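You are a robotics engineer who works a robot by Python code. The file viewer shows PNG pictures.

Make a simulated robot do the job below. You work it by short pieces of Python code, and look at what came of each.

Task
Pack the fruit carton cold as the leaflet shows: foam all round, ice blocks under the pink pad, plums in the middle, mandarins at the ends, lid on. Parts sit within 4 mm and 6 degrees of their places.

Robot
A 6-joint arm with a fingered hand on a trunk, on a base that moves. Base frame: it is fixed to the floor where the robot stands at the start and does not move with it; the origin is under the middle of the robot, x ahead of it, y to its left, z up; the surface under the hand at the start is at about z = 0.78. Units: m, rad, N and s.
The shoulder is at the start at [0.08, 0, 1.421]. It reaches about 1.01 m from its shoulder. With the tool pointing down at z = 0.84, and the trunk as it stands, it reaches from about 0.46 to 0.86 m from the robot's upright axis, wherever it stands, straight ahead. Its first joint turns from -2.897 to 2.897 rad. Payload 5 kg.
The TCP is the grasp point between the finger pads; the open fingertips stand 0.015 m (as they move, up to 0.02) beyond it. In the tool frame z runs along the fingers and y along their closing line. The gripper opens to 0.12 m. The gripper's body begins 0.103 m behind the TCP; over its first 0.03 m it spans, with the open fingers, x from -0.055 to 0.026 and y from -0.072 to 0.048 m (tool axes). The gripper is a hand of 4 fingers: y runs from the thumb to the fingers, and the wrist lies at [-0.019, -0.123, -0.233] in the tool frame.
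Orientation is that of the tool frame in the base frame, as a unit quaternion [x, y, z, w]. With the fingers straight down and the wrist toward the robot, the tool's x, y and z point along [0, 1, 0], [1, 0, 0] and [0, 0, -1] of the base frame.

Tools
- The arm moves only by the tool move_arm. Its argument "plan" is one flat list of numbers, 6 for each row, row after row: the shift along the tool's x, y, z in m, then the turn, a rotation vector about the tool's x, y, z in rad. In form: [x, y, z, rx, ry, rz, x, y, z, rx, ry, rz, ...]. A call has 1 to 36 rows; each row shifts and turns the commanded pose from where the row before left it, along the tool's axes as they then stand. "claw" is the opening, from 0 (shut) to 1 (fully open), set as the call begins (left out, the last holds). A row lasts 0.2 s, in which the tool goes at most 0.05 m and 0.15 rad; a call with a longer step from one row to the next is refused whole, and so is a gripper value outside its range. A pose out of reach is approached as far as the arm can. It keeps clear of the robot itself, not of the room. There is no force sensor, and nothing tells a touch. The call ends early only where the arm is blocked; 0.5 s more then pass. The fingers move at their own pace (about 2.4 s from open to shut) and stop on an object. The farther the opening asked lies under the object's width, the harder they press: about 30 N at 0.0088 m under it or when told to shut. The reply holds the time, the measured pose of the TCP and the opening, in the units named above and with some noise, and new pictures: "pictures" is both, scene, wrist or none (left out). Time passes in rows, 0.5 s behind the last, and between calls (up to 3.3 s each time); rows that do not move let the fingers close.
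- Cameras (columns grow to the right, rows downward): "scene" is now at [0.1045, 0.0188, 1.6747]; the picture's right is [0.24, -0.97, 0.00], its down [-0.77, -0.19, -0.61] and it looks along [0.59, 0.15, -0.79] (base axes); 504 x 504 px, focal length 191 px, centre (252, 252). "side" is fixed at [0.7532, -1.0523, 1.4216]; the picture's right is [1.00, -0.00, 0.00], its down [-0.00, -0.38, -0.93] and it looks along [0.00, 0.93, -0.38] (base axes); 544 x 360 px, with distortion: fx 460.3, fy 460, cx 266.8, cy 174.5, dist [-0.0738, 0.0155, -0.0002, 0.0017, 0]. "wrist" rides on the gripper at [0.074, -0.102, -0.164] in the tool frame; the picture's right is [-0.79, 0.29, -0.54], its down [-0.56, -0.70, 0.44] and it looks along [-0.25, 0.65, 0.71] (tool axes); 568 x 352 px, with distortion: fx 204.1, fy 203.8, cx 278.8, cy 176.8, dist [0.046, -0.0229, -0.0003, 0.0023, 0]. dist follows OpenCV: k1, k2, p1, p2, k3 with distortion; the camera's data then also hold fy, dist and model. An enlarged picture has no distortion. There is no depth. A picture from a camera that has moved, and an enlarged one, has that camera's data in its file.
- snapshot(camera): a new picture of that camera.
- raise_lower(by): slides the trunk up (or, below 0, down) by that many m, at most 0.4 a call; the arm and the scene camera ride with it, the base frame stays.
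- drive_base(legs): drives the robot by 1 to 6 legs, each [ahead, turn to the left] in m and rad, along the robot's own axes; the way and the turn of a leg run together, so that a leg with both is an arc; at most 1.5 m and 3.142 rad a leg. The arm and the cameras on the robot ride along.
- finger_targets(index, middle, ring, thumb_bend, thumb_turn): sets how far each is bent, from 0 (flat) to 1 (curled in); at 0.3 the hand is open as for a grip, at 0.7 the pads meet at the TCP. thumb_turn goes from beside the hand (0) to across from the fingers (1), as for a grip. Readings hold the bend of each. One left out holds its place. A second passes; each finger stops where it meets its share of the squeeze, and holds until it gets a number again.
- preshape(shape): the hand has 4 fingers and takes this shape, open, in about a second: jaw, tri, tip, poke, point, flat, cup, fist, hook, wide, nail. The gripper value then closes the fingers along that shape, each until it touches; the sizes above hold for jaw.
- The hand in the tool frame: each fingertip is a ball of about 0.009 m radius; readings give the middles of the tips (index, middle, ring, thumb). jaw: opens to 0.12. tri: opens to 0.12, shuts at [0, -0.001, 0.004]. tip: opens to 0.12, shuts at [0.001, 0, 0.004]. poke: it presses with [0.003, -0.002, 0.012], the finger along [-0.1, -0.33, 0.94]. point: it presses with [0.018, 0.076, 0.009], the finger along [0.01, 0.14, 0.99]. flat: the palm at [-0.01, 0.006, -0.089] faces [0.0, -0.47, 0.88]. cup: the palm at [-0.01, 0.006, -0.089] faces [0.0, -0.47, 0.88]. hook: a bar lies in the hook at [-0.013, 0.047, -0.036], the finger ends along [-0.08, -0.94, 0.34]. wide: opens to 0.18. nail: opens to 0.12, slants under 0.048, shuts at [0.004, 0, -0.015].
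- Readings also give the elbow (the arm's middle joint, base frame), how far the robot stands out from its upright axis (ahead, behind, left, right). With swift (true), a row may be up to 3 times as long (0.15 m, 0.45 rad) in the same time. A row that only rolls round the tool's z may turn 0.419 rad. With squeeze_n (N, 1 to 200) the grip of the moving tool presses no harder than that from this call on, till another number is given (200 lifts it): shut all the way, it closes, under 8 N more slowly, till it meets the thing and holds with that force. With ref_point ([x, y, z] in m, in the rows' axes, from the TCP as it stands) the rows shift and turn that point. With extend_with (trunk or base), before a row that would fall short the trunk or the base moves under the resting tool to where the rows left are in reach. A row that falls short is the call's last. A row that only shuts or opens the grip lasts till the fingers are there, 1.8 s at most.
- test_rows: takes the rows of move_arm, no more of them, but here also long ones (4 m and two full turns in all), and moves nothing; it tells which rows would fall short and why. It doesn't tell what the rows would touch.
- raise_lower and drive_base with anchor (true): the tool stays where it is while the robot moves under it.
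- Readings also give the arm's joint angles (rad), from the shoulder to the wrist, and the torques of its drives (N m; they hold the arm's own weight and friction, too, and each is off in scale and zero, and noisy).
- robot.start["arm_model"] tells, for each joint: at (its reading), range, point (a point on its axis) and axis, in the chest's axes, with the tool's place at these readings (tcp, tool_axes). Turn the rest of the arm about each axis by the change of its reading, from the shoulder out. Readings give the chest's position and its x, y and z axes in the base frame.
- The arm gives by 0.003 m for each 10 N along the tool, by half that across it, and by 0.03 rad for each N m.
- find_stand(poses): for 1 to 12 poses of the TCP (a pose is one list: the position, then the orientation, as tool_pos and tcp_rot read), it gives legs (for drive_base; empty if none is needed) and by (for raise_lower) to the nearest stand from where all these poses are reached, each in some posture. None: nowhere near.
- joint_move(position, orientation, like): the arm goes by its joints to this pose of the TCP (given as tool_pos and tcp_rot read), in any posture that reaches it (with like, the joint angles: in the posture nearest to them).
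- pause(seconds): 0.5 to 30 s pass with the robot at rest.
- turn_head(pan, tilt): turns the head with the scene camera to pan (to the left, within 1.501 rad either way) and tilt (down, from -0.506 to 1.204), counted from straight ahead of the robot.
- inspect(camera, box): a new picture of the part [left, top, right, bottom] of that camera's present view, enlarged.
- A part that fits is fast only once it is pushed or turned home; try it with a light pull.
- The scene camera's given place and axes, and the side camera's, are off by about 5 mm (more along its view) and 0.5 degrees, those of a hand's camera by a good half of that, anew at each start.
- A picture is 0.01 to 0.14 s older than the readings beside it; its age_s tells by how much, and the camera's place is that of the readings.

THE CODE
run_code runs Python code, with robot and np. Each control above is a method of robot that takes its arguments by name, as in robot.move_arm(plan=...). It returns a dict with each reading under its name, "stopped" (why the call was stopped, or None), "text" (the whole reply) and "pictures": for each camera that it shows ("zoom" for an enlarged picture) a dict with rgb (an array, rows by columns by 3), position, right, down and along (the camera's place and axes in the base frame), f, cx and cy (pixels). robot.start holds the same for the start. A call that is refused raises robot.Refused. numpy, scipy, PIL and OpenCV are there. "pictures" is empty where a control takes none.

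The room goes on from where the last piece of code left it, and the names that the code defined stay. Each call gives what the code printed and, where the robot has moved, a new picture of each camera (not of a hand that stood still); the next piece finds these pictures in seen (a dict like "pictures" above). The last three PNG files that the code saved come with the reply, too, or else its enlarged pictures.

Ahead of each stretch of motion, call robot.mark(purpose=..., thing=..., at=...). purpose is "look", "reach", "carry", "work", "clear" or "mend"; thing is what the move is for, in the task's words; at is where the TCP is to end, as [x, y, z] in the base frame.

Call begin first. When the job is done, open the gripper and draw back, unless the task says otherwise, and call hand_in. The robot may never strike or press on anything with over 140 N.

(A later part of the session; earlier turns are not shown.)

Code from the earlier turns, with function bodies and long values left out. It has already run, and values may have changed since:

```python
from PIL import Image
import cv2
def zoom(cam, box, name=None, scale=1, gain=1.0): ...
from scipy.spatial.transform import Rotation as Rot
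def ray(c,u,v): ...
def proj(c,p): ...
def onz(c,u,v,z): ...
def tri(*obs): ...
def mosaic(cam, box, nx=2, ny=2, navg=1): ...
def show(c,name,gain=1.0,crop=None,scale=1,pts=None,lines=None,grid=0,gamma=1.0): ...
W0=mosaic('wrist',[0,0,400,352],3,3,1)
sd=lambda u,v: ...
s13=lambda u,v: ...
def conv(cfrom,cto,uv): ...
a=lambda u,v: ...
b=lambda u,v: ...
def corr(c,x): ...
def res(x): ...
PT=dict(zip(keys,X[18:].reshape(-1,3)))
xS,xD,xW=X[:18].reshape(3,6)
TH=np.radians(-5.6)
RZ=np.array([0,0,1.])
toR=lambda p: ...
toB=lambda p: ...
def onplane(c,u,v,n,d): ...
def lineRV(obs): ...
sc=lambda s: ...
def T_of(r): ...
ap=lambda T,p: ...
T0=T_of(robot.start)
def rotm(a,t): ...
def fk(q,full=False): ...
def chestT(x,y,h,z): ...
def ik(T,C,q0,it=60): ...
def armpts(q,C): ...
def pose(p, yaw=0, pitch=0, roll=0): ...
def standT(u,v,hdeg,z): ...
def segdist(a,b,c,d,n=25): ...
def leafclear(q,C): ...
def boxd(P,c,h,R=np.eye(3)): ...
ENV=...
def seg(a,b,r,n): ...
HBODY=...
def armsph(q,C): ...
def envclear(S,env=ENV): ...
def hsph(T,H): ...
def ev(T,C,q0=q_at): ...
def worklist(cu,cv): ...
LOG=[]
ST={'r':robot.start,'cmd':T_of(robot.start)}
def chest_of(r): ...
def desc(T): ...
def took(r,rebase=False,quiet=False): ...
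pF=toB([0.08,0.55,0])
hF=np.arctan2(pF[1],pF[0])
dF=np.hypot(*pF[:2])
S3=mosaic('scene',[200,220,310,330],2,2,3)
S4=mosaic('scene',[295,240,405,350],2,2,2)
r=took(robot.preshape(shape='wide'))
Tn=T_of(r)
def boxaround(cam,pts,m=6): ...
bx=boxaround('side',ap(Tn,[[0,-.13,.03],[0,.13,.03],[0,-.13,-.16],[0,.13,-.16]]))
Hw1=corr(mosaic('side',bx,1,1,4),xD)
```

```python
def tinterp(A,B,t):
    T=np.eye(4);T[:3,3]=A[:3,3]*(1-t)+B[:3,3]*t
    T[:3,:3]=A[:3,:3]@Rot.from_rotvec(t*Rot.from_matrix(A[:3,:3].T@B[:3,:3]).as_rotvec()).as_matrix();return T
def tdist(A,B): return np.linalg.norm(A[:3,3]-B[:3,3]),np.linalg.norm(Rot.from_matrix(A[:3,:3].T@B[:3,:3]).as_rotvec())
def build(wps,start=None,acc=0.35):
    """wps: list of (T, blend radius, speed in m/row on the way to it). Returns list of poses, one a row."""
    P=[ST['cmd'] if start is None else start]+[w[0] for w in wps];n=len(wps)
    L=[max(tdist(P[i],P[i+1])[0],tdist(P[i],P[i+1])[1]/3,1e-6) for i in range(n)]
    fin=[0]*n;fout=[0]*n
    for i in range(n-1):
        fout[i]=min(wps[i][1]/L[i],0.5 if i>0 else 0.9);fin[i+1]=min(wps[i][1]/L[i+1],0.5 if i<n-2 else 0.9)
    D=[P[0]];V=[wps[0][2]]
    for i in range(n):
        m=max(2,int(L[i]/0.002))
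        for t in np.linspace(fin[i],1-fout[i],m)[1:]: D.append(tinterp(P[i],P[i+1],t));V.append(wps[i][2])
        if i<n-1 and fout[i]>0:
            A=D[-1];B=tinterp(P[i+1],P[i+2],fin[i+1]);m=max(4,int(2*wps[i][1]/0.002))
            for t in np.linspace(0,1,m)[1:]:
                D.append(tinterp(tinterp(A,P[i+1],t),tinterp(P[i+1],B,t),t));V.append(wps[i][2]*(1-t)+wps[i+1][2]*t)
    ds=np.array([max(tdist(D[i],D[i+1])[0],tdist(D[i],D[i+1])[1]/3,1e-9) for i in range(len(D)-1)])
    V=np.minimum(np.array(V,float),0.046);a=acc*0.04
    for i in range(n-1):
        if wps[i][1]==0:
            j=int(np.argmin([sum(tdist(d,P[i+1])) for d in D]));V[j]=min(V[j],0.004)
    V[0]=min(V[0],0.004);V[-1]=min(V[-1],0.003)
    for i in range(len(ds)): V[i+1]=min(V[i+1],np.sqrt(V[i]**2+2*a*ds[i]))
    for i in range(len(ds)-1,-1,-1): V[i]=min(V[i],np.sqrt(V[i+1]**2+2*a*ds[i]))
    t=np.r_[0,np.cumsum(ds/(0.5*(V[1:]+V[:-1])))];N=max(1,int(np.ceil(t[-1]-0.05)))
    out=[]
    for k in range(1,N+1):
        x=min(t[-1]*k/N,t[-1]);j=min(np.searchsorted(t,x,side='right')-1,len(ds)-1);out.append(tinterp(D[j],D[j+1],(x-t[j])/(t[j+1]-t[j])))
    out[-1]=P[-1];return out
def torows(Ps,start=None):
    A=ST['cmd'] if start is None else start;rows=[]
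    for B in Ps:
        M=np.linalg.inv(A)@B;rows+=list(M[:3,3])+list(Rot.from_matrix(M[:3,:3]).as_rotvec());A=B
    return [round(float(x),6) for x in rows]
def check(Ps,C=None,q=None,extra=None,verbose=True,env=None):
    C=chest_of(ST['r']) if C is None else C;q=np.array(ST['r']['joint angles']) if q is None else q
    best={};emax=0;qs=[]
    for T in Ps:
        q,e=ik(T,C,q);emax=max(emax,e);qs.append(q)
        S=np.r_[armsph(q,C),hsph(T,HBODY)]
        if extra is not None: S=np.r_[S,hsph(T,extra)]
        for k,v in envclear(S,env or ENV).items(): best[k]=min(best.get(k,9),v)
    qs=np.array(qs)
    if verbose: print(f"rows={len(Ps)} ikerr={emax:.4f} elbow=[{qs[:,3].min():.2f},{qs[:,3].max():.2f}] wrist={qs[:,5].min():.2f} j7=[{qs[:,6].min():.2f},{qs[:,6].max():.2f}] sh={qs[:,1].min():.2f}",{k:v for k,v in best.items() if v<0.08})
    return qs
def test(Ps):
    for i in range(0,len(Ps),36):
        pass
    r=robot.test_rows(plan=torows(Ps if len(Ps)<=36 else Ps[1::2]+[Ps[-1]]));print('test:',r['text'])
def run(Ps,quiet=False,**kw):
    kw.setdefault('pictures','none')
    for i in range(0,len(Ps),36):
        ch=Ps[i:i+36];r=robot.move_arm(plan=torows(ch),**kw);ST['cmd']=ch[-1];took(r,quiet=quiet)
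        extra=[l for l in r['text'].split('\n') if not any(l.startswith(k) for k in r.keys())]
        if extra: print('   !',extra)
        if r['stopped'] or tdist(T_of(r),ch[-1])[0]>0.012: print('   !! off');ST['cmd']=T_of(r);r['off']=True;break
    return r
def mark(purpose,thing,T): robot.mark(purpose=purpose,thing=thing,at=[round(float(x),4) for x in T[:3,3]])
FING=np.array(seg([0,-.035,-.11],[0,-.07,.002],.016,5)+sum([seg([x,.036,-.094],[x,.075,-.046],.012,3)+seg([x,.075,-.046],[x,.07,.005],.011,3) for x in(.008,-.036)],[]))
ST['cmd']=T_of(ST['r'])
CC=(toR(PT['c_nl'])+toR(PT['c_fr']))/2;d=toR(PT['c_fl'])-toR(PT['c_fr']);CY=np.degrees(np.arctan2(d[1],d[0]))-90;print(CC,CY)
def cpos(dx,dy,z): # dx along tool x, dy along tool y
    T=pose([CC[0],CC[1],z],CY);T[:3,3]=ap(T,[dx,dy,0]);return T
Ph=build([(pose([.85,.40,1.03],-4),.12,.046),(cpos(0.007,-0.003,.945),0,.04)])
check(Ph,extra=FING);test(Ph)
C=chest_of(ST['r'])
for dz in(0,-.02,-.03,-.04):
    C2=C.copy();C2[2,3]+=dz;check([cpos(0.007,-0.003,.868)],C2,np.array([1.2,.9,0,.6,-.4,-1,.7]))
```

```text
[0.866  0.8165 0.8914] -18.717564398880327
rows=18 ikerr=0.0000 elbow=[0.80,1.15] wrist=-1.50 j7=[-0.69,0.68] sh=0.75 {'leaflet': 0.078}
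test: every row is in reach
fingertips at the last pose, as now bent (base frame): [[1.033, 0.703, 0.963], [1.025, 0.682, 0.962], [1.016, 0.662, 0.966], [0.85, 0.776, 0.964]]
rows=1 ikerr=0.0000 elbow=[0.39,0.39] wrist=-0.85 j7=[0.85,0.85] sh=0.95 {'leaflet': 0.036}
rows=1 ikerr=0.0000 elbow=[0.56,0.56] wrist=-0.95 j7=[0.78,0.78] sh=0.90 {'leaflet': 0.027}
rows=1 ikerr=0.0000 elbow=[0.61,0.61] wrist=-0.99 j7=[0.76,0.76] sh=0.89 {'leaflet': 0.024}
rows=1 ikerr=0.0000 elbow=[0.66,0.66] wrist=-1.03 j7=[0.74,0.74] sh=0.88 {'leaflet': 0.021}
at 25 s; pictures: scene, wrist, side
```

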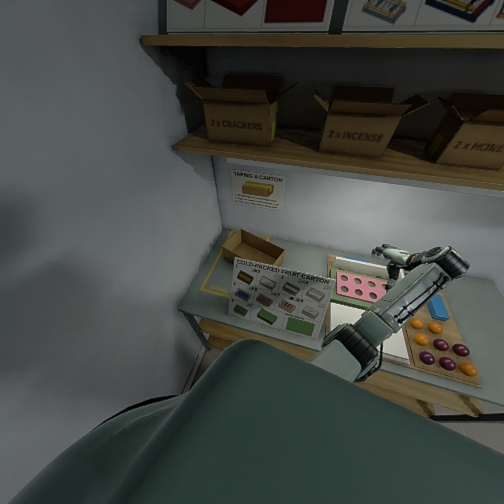

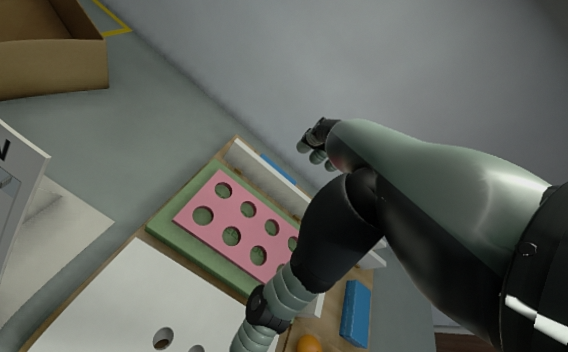

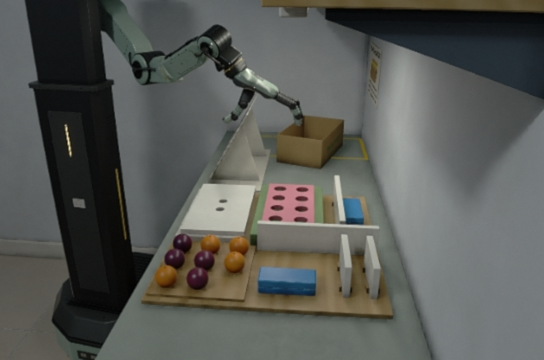

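```python
W1=mosaic('wrist',[0,0,380,352],3,3,1);W1['T']=T_of(ST['r'])
S5=mosaic('scene',[320,240,490,390],3,3,1)
W0['T']=T0
mark('reach','carton',cpos(0.007,-0.003,.868))
r=run(Ph,claw=0.56)
print(r['fingertips'],r['bend'])
W2=mosaic('wrist',[0,0,380,352],3,3,1);W2['T']=T_of(r)
def rect(c,yaw,a,b,z):
    R=rotm(RZ,np.radians(yaw));P=[toB(np.r_[c[:2],z]+R@[sx*a/2,sy*b/2,0]) for sx,sy in[(1,1),(1,-1),(-1,-1),(-1,1)]]
    return [(P[i],P[(i+1)%4]) for i in range(4)]
show(W2,'w.png',1.3,grid=100,lines=rect(CC,CY,.18,.308,.8915),pts=ap(W2['T'],r['fingertips']))
Dc=corr(mosaic('side',[230,30,370,175],2,2,2),xD);show(Dc,'d.png',1.3,scale=1.4,grid=100,lines=rect(CC,CY,.18,.308,.8915),pts=ap(W2['T'],r['fingertips']))
```

```text
t=28.9 stop=None uvz=[0.8648 0.8229 0.9457] yaw=-18.64 pitch=0.22 roll=-0.13 err=[-0.5 -1.1  0.7] w=0.1005 q=[1.143, 0.864, 0.0, 0.799, -0.389, -1.147, 0.681] trunk=1.4206
[[0.008, 0.0591, 0.0046], [-0.0141, 0.059, 0.0046], [-0.0355, 0.0601, -0.0003], [0.0006, -0.0596, 0.0028]] [0.36, 0.36, 0.36, 0.37, 0.98]
at 29 s; pictures: scene, wrist, side, w.png, d.png
```

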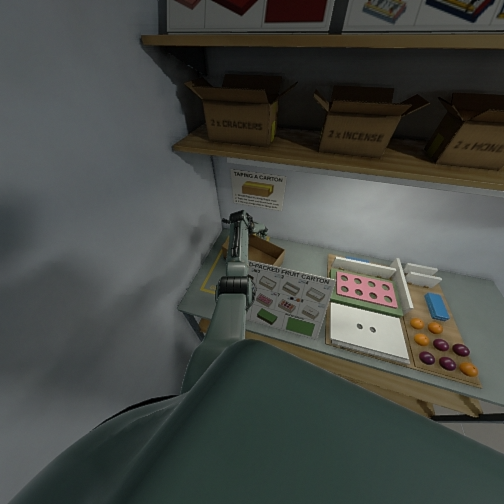

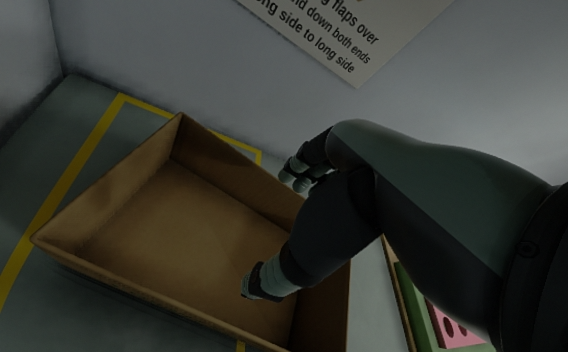

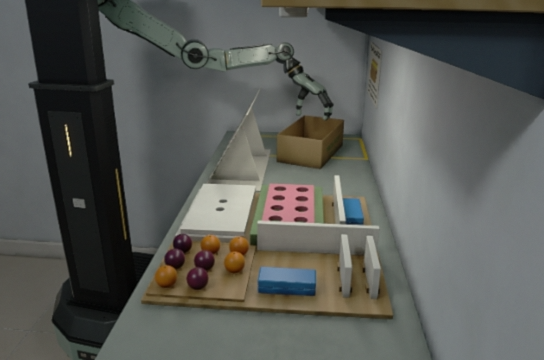

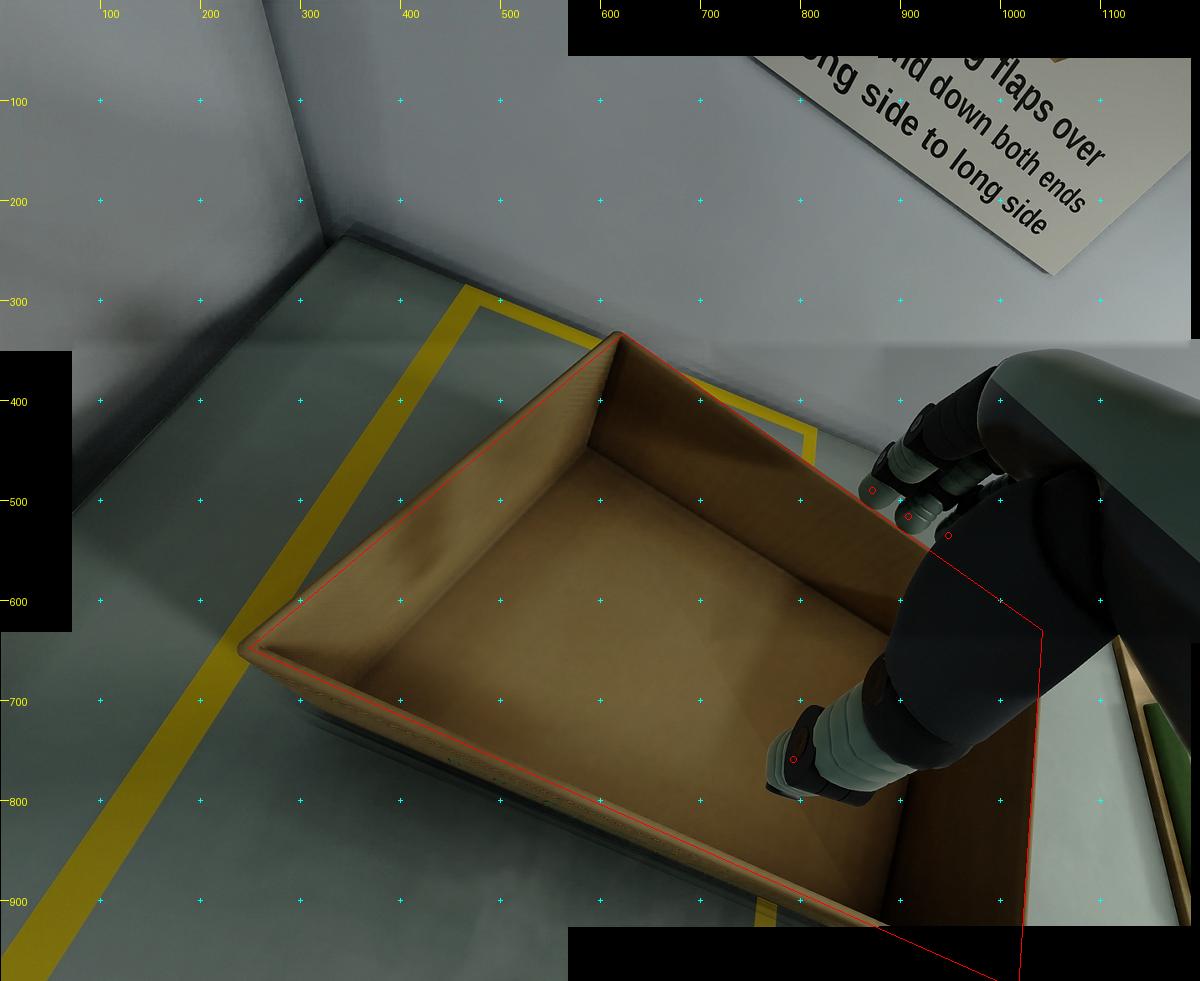

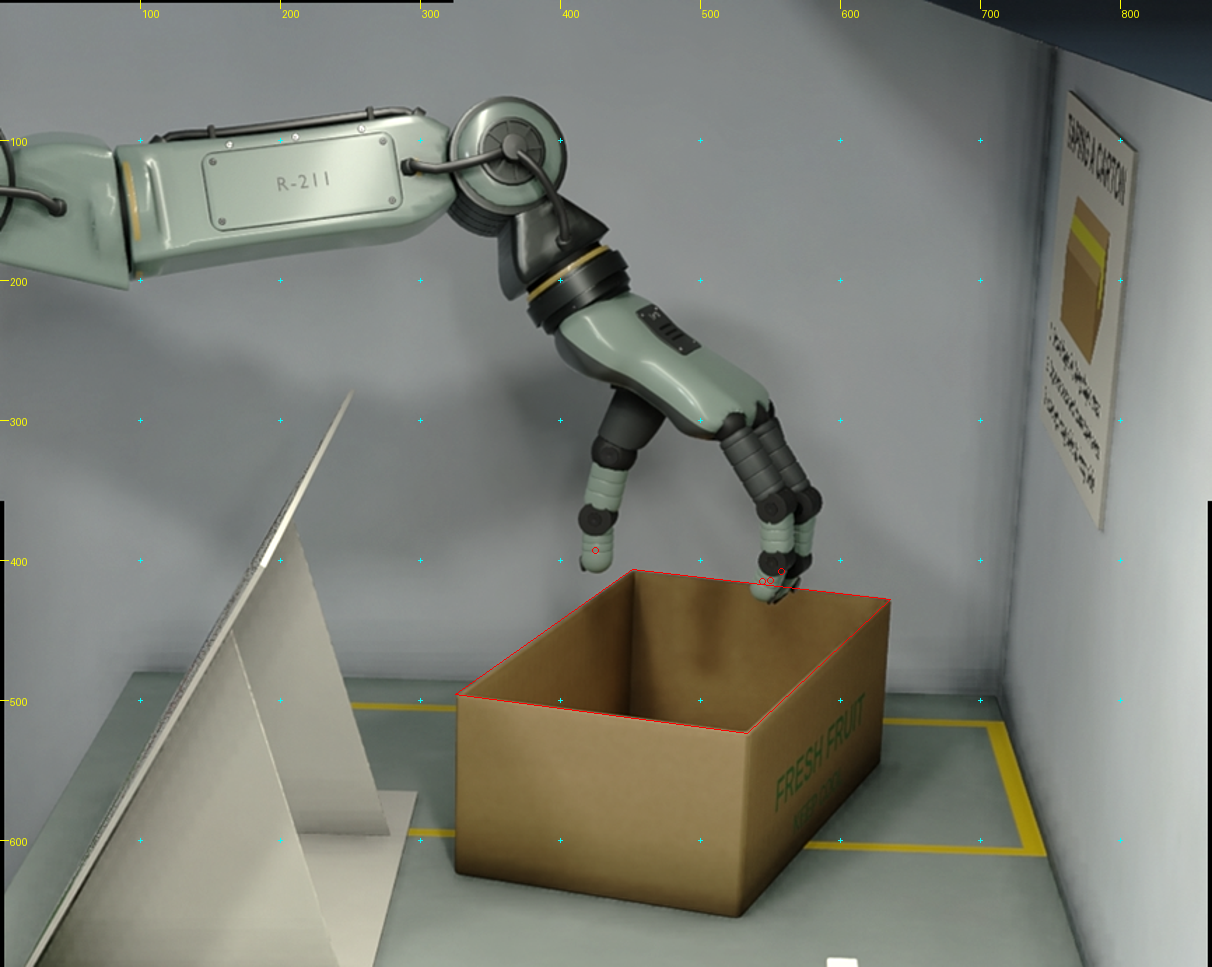

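```python
S6=mosaic('scene',[320,245,450,370],2,2,2)
Pd=build([(cpos(0.007,-0.002,.868),0,.025)]);check(Pd);test(Pd)
r=run(Pd)
r=run([ST['cmd']]*2,claw=0.75,squeeze_n=15)
print(r['fingertips'],r['bend'],r['joint torques'])
Dc=corr(mosaic('side',[230,30,370,175],2,2,2),xD);show(Dc,'d.png',1.3,scale=1.4,grid=100,lines=rect(CC,CY,.18,.308,.8915),pts=ap(T_of(r),r['fingertips']))
W3=mosaic('wrist',[0,0,380,352],3,3,1);W3['T']=T_of(r)
show(W3,'w.png',1.6,grid=100,lines=rect(CC,CY,.18,.308,.8915),pts=ap(W3['T'],r['fingertips']))
```

```text
rows=5 ikerr=0.0000 elbow=[0.36,0.77] wrist=-1.12 j7=[0.70,0.85] sh=0.86 {'leaflet': 0.037}
test: every row is in reach
fingertips at the last pose, as now bent (base frame): [[0.999, 0.718, 0.863], [0.99, 0.698, 0.863], [0.982, 0.677, 0.868], [0.887, 0.76, 0.866]]
t=30.6 stop=None uvz=[0.8662 0.8224 0.8673] yaw=-18.64 pitch=0.16 roll=-0.03 err=[-0.1 -1.3 -0.7] w=0.1005 q=[1.145, 0.97, 0.0, 0.354, -0.483, -0.836, 0.85] trunk=1.4206
t=32.8 stop=None uvz=[0.8659 0.8238 0.8695] yaw=-18.64 pitch=0.22 roll=-0.13 err=[-0.4  0.1  1.5] w=0.1354 q=[1.143, 0.965, 0.0, 0.368, -0.48, -0.845, 0.846] trunk=1.4206
[[0.0074, 0.072, 0.0012], [-0.0144, 0.0726, 0.0007], [-0.036, 0.0767, -0.0039], [0.0009, -0.0717, 0.0]] [0.3, 0.29, 0.26, 0.38, 1.0] [0.21, 31.45, 0.13, 7.91, -0.7, 1.07, 0.3]
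at 33 s; pictures: scene, wrist, side, d.png, w.png
```

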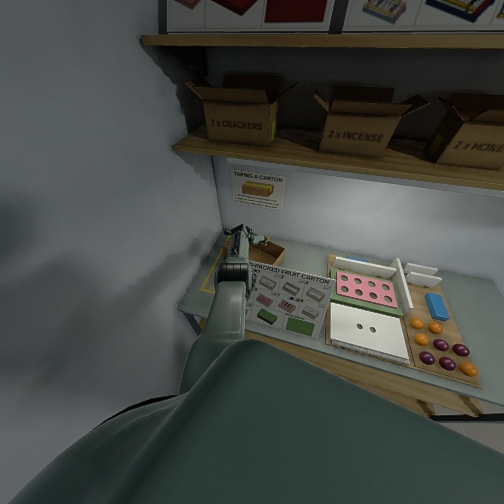

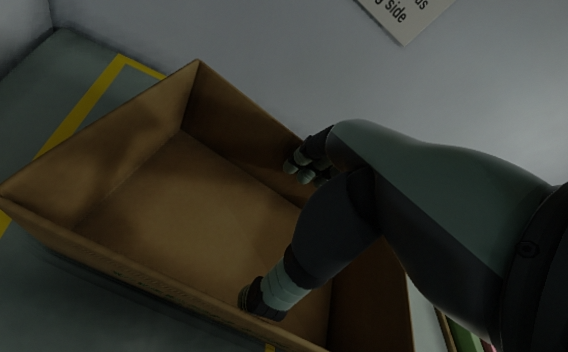

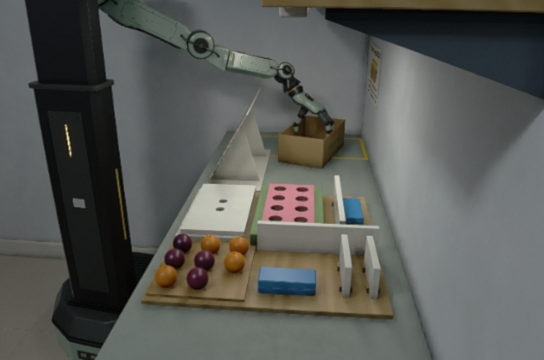

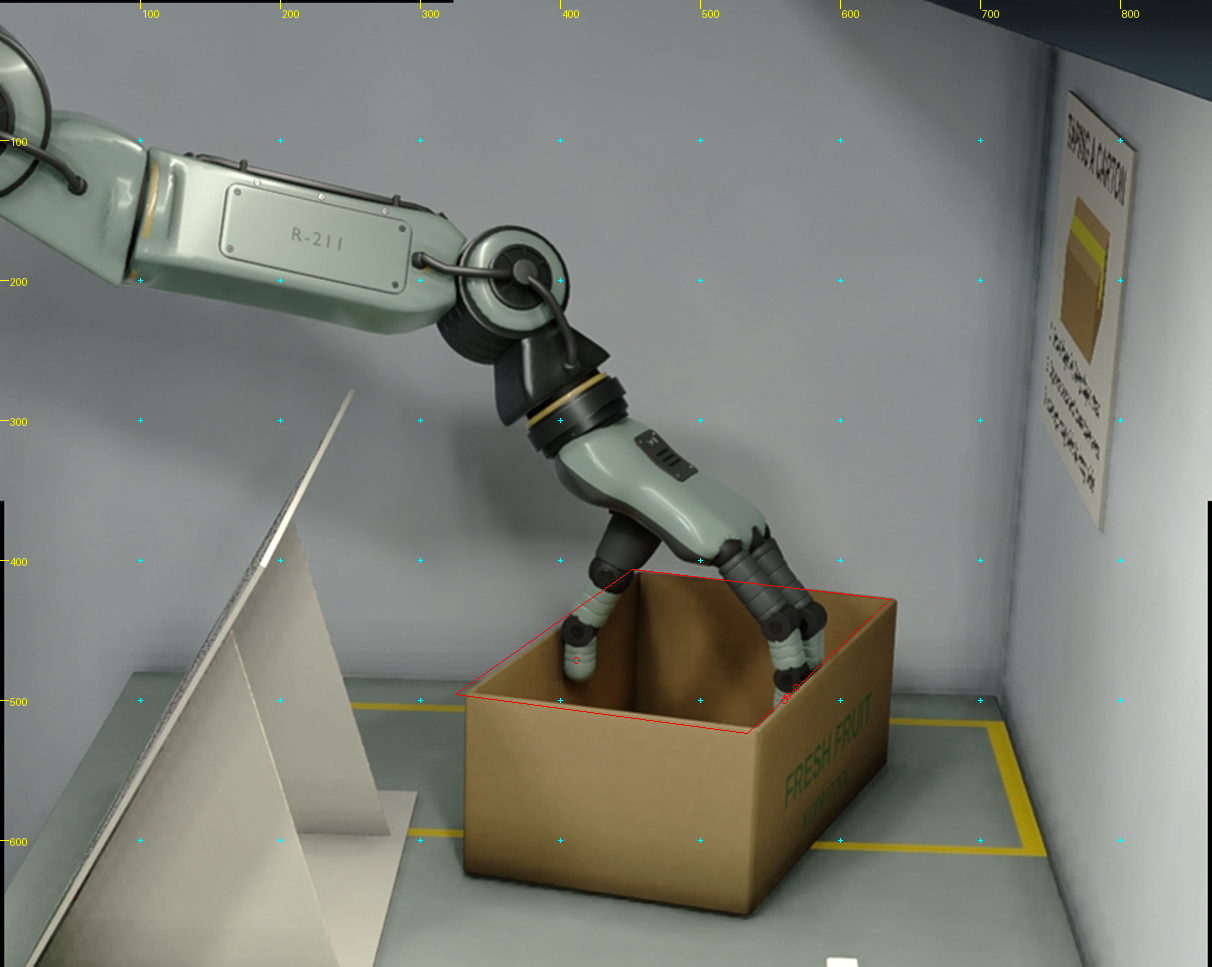

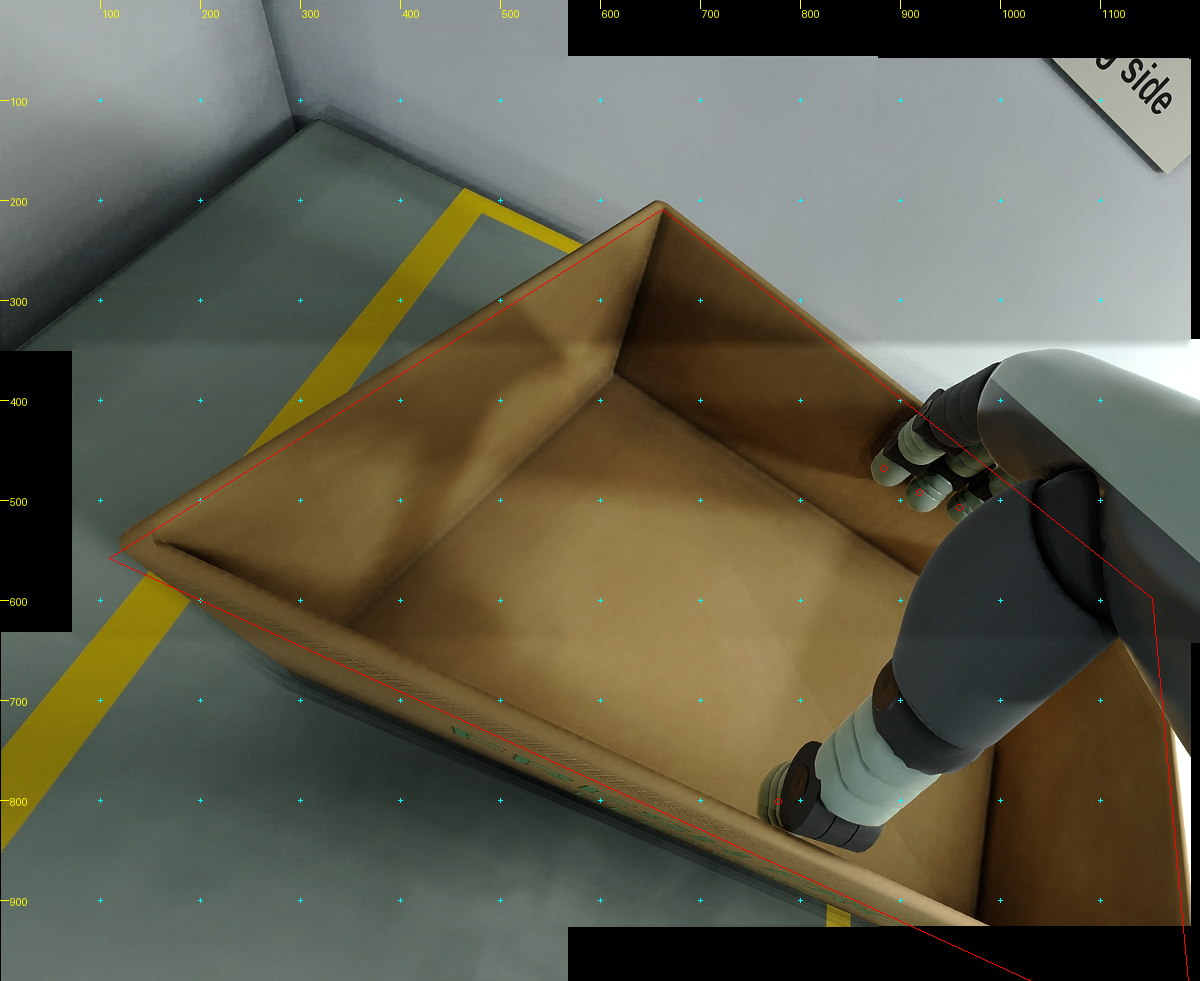

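```python
def boxedges(c,h,r=0.002,n=8):
    out=[]
    for ax in range(3):
        o=[i for i in range(3) if i!=ax]
        for s1 in(-1,1):
            for s2 in(-1,1):
                a=np.array(c,float);b=a.copy();a[ax]-=h[ax];b[ax]+=h[ax]
                for p in(a,b):p[o[0]]+=s1*h[o[0]];p[o[1]]+=s2*h[o[1]]
                out+=seg(a,b,r,n)
    return np.array(out)
CARTH=boxedges([-.007,.005,.033],[.155,.091,.057])
mark('carry','carton',pose([.71,-.33,.868],-90))
r=run(build([(cpos(0.007,-0.002,.90),0,.015)]))
print(r['fingertips'],r['bend'],r['joint torques'])
Dc=corr(mosaic('side',[230,30,370,175],2,2,2),xD);show(Dc,'d.png',1.3,scale=1.4,grid=100,lines=rect(CC+[.004,-.001,0],CY,.18,.308,.8915+.031)+rect(CC+[.004,-.001,0],CY,.18,.308,.78+.031),pts=ap(T_of(r),r['fingertips']))
```

```text
t=33.9 stop=None uvz=[0.8653 0.8238 0.9019] yaw=-18.64 pitch=0.16 roll=-0.03 err=[-1.   0.   1.9] w=0.1343 q=[1.143, 0.888, 0.0, 0.618, -0.422, -1.002, 0.75] trunk=1.4206
[[0.0076, 0.0754, -0.0007], [-0.014, 0.0733, 0.0018], [-0.036, 0.0767, -0.0039], [0.0007, -0.0743, -0.0006]] [0.28, 0.29, 0.26, 0.14, 0.98] [0.19, 31.57, 0.16, 8.49, -0.94, 1.53, 0.42]
at 34 s; pictures: scene, wrist, side, d.png
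```

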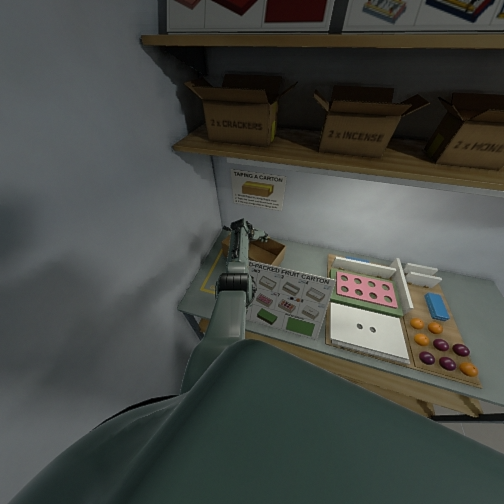

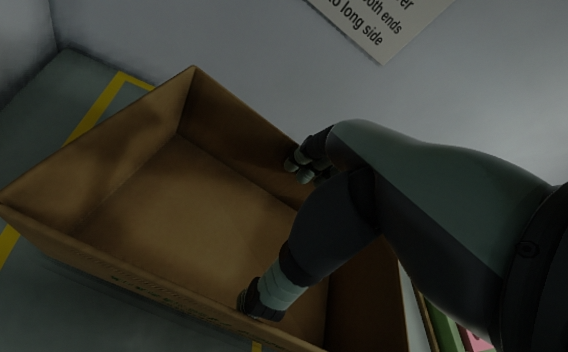

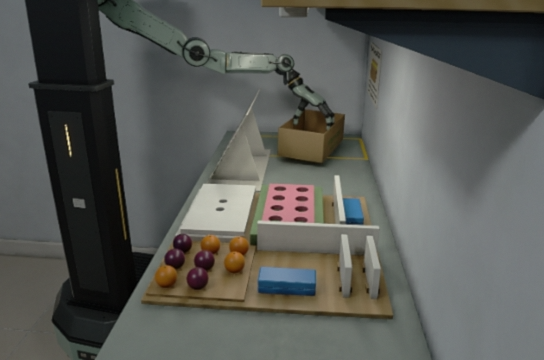

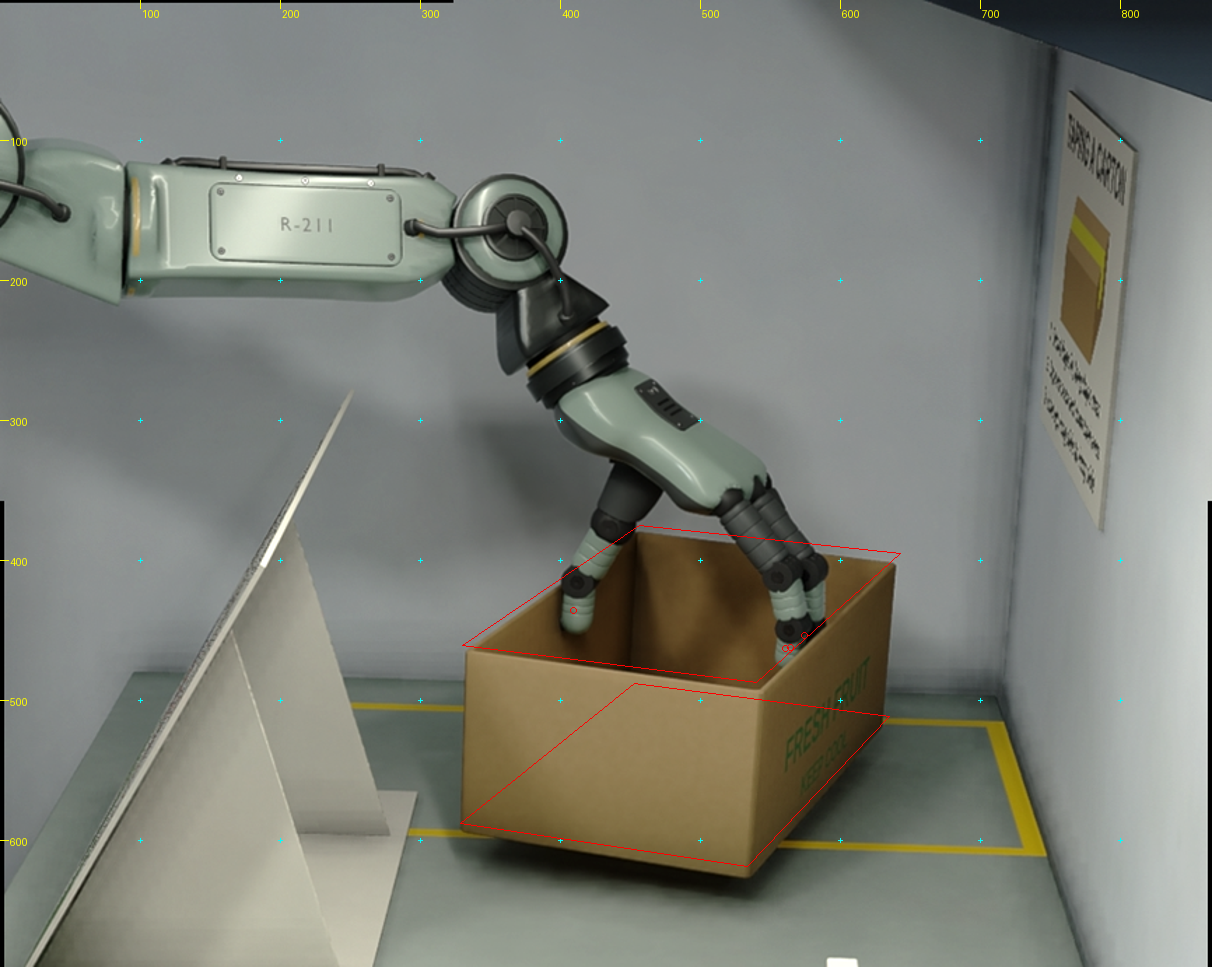

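```python
r=run([ST['cmd']]*2,claw=0.82)
print(r['fingertips'],r['bend'],r['joint torques'])
Dc=corr(mosaic('side',[230,30,370,175],2,2,2),xD);show(Dc,'d.png',1.3,scale=1.4,grid=100,lines=rect(CC+[.004,-.001,0],CY,.18,.308,.8915+.031)+rect(CC+[.004,-.001,0],CY,.18,.308,.78+.031),pts=ap(T_of(r),r['fingertips']))
Pc=build([(cpos(0.007,-0.002,.99),.06,.03),(pose([.86,.40,1.0],-30),.15,.04),(pose([.73,.2,1.0],-62),0,.04)])
ENV['parts']=([.77,.1,.83],[.27,.29,.04],np.eye(3))
check(Pc,extra=CARTH);test(Pc)
```

```text
t=35.0 stop=None uvz=[0.8657 0.8237 0.902 ] yaw=-18.64 pitch=0.16 roll=-0.03 err=[-0.7 -0.   2. ] w=0.1486 q=[1.143, 0.89, 0.0, 0.618, -0.422, -1.002, 0.75] trunk=1.4206
[[0.008, 0.082, -0.003], [-0.0141, 0.0719, -0.0013], [-0.0355, 0.0837, -0.0082], [-0.0003, -0.0726, -0.002]] [0.25, 0.29, 0.23, 0.09, 1.0] [0.64, 31.63, -0.55, 9.58, -0.83, 1.24, 0.46]
rows=21 ikerr=0.0000 elbow=[0.67,1.11] wrist=-1.30 j7=[0.30,0.74] sh=0.78 {'leaflet': 0.052, 'brace': 0.035, 'wall': 0.077, 'table': 0.039, 'parts': 0.034}
test: every row is in reach
fingertips at the last pose, as now bent (base frame): [[0.784, 0.055, 1.005], [0.76, 0.056, 1.002], [0.744, 0.037, 1.009], [0.717, 0.195, 1.003]]
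at 35 s; pictures: scene, wrist, side, d.png
```

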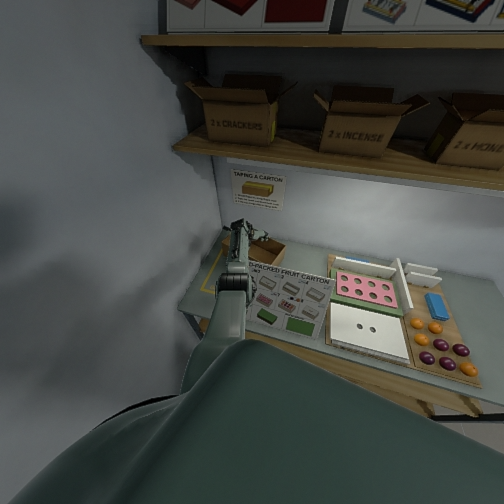

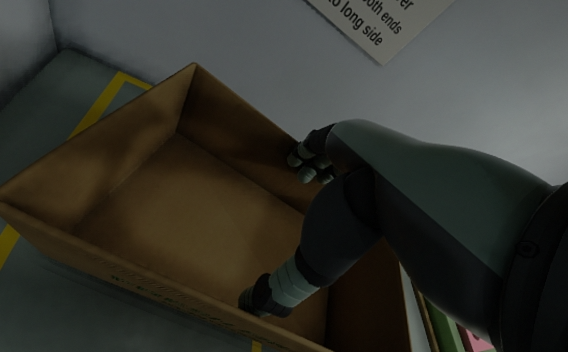

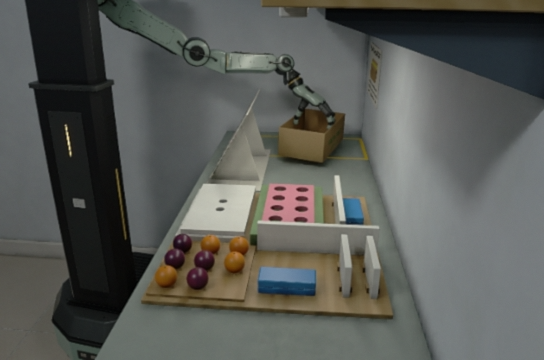

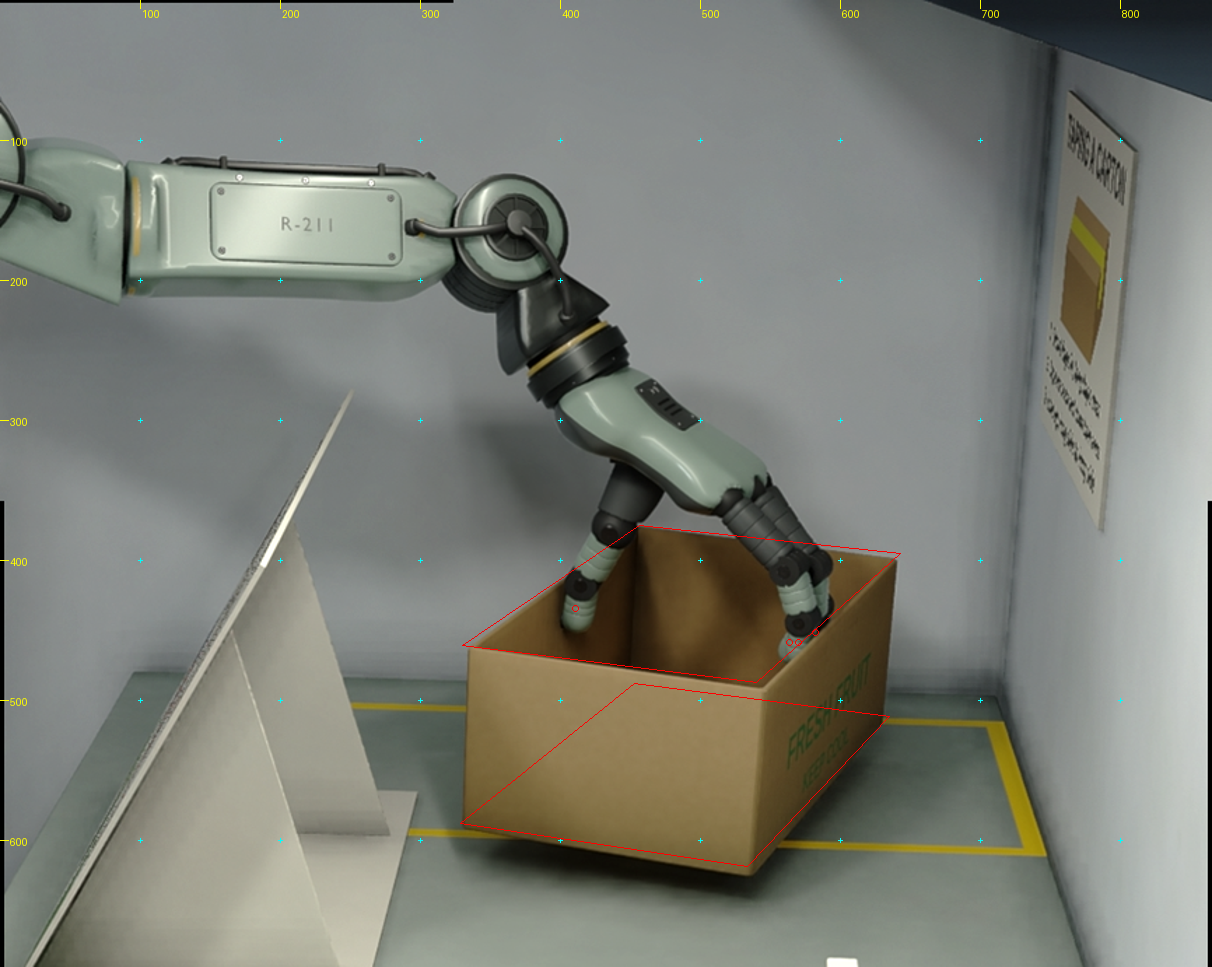

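```python
Tn=T_of(r)
Dc=corr(mosaic('side',[285,85,350,135],1,1,4),xD);show(Dc,'d.png',1.8,scale=2.5,grid=50,pts=ap(Tn,r['fingertips']))
Wc=mosaic('wrist',[260,105,360,205],1,1,4);show(Wc,'w.png',3,scale=3,grid=50,pts=ap(Tn,r['fingertips']))
Wc=mosaic('wrist',[210,252,310,352],1,1,4);show(Wc,'w2.png',3,scale=3,grid=50,pts=ap(Tn,r['fingertips']))
```

```text
at 35 s; pictures: d.png, w.png, w2.png
```

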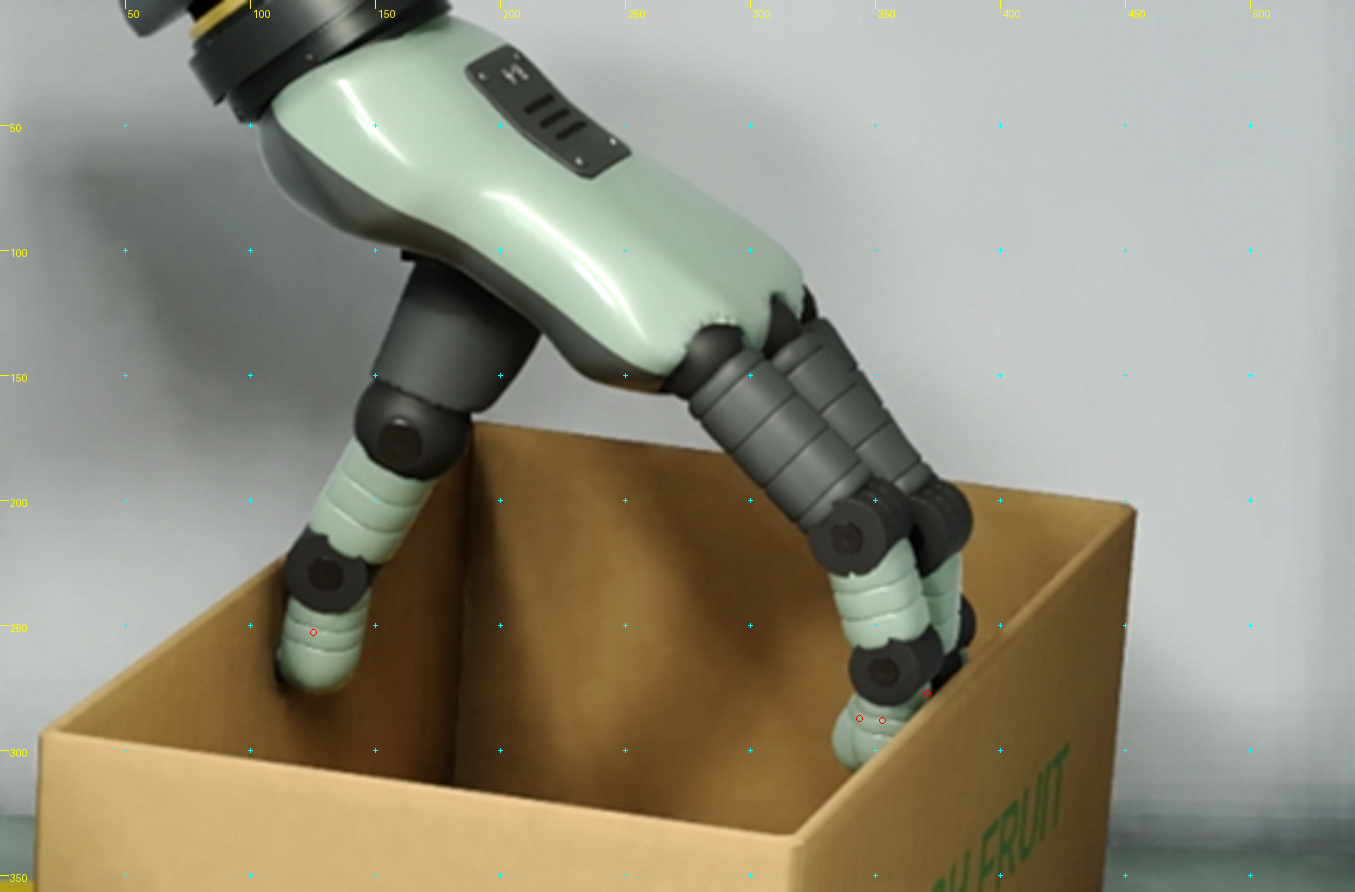

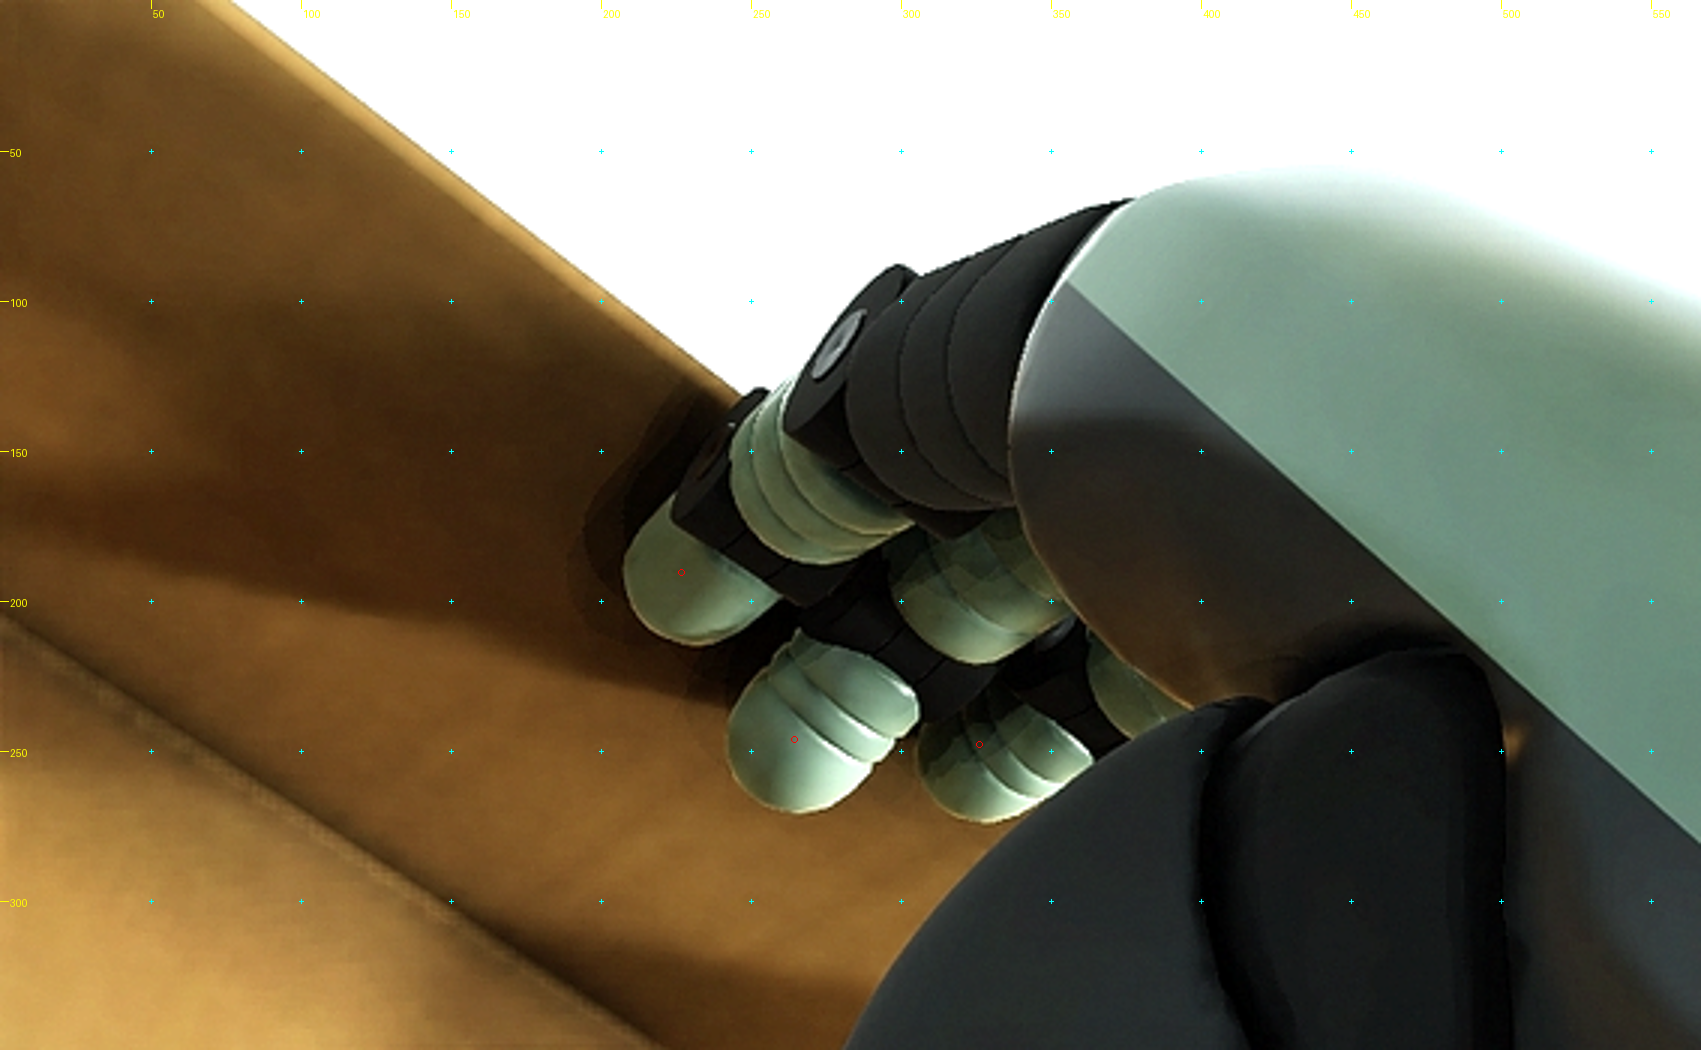

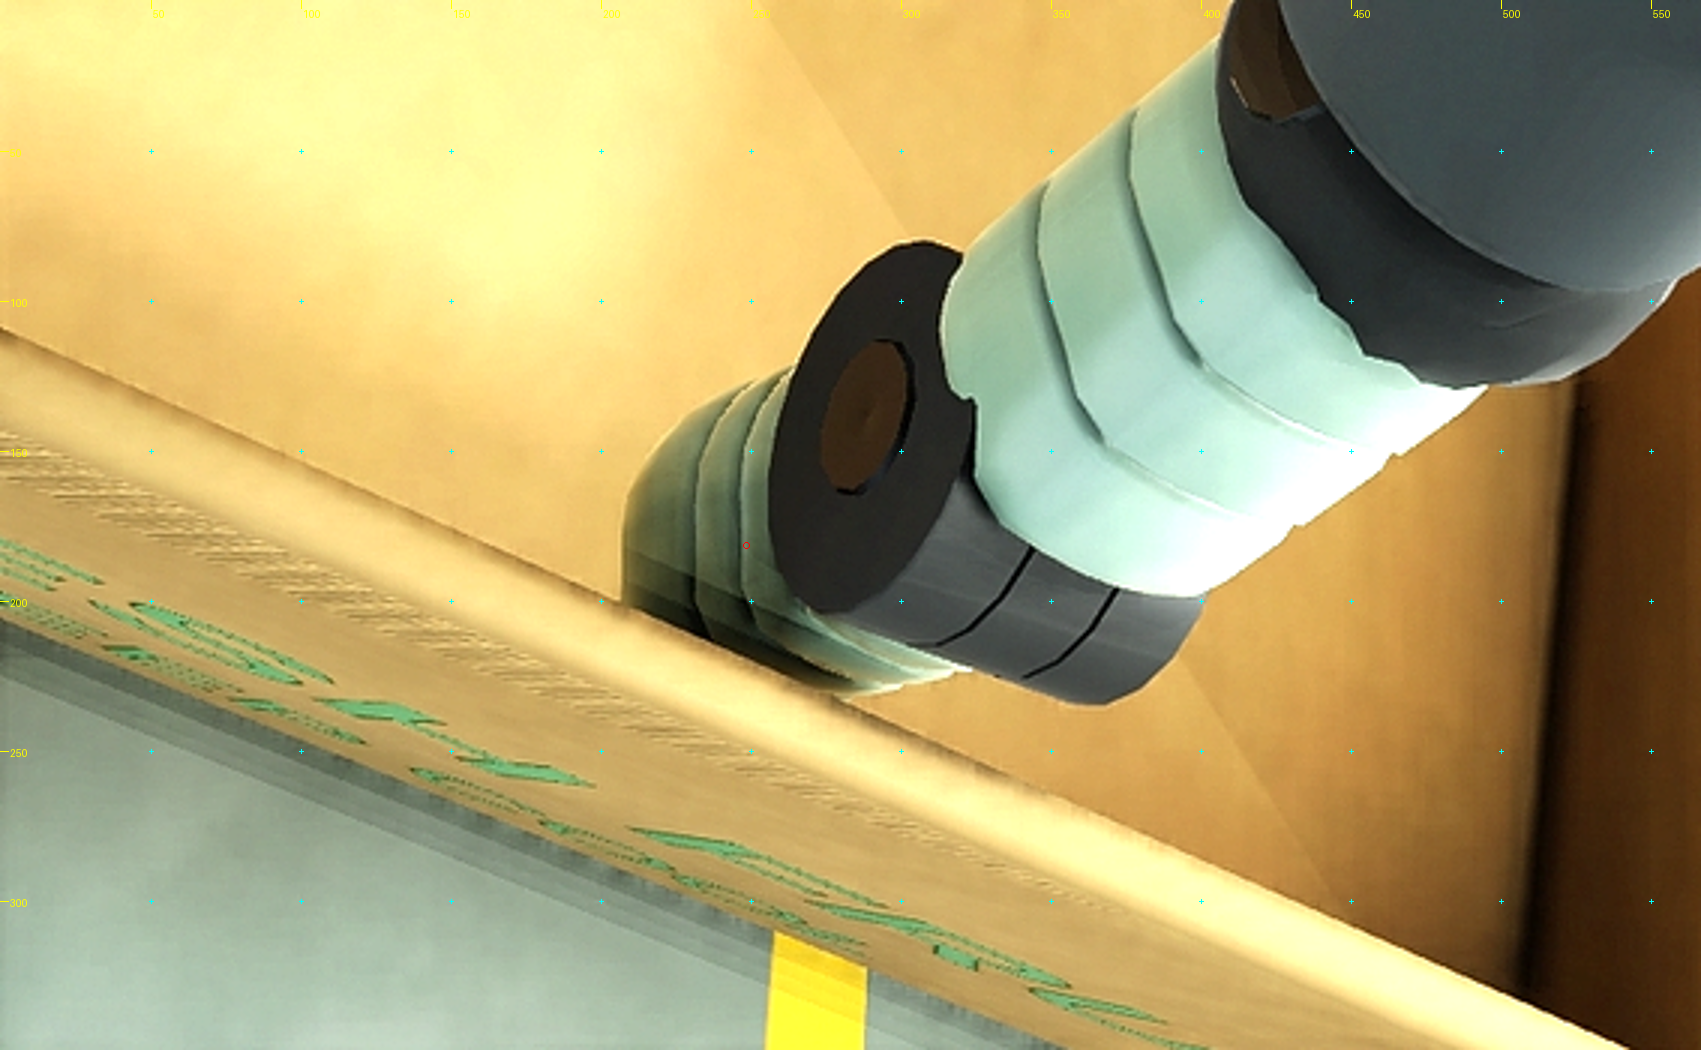

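```python
def shift(a,b):
    A=cv2.cvtColor(a['rgb'],cv2.COLOR_RGB2GRAY).astype(np.float32);B=cv2.cvtColor(b['rgb'],cv2.COLOR_RGB2GRAY).astype(np.float32)
    return cv2.phaseCorrelate(A,B,cv2.createHanningWindow(A.shape[::-1],cv2.CV_32F))
A1=zoom('wrist',[150,35,245,130]);A2=zoom('side',[285,120,350,165])
r=took(robot.pause(seconds=3));print(r['fingertips'])
B1=zoom('wrist',[150,35,245,130]);B2=zoom('side',[285,120,350,165])
print(shift(A1,B1),A1['f'],shift(A2,B2),A2['f'])
Image.fromarray(np.hstack([A1['rgb'],B1['rgb'],np.clip(128+4*(A1['rgb'].astype(int)-B1['rgb']),0,255).astype(np.uint8)])).save('w.png')
```

```text
t=38.0 stop=None uvz=[0.8656 0.8237 0.9019] yaw=-18.64 pitch=0.16 roll=-0.03 err=[-0.8 -0.   1.9] w=0.1462 q=[1.143, 0.89, 0.0, 0.616, -0.422, -1.002, 0.75] trunk=1.4206
[[0.008, 0.082, -0.003], [-0.0129, 0.0732, -0.0014], [-0.0355, 0.0837, -0.0082], [-0.0003, -0.0726, -0.002]]
((-3.029729594412629, 6.552492375217696), 0.5011698722839355) 767.8 ((0.5531751574667965, -0.18944072368915954), 0.6707129775833937) 3656.7
at 38 s; pictures: scene, wrist, side, w.png
```

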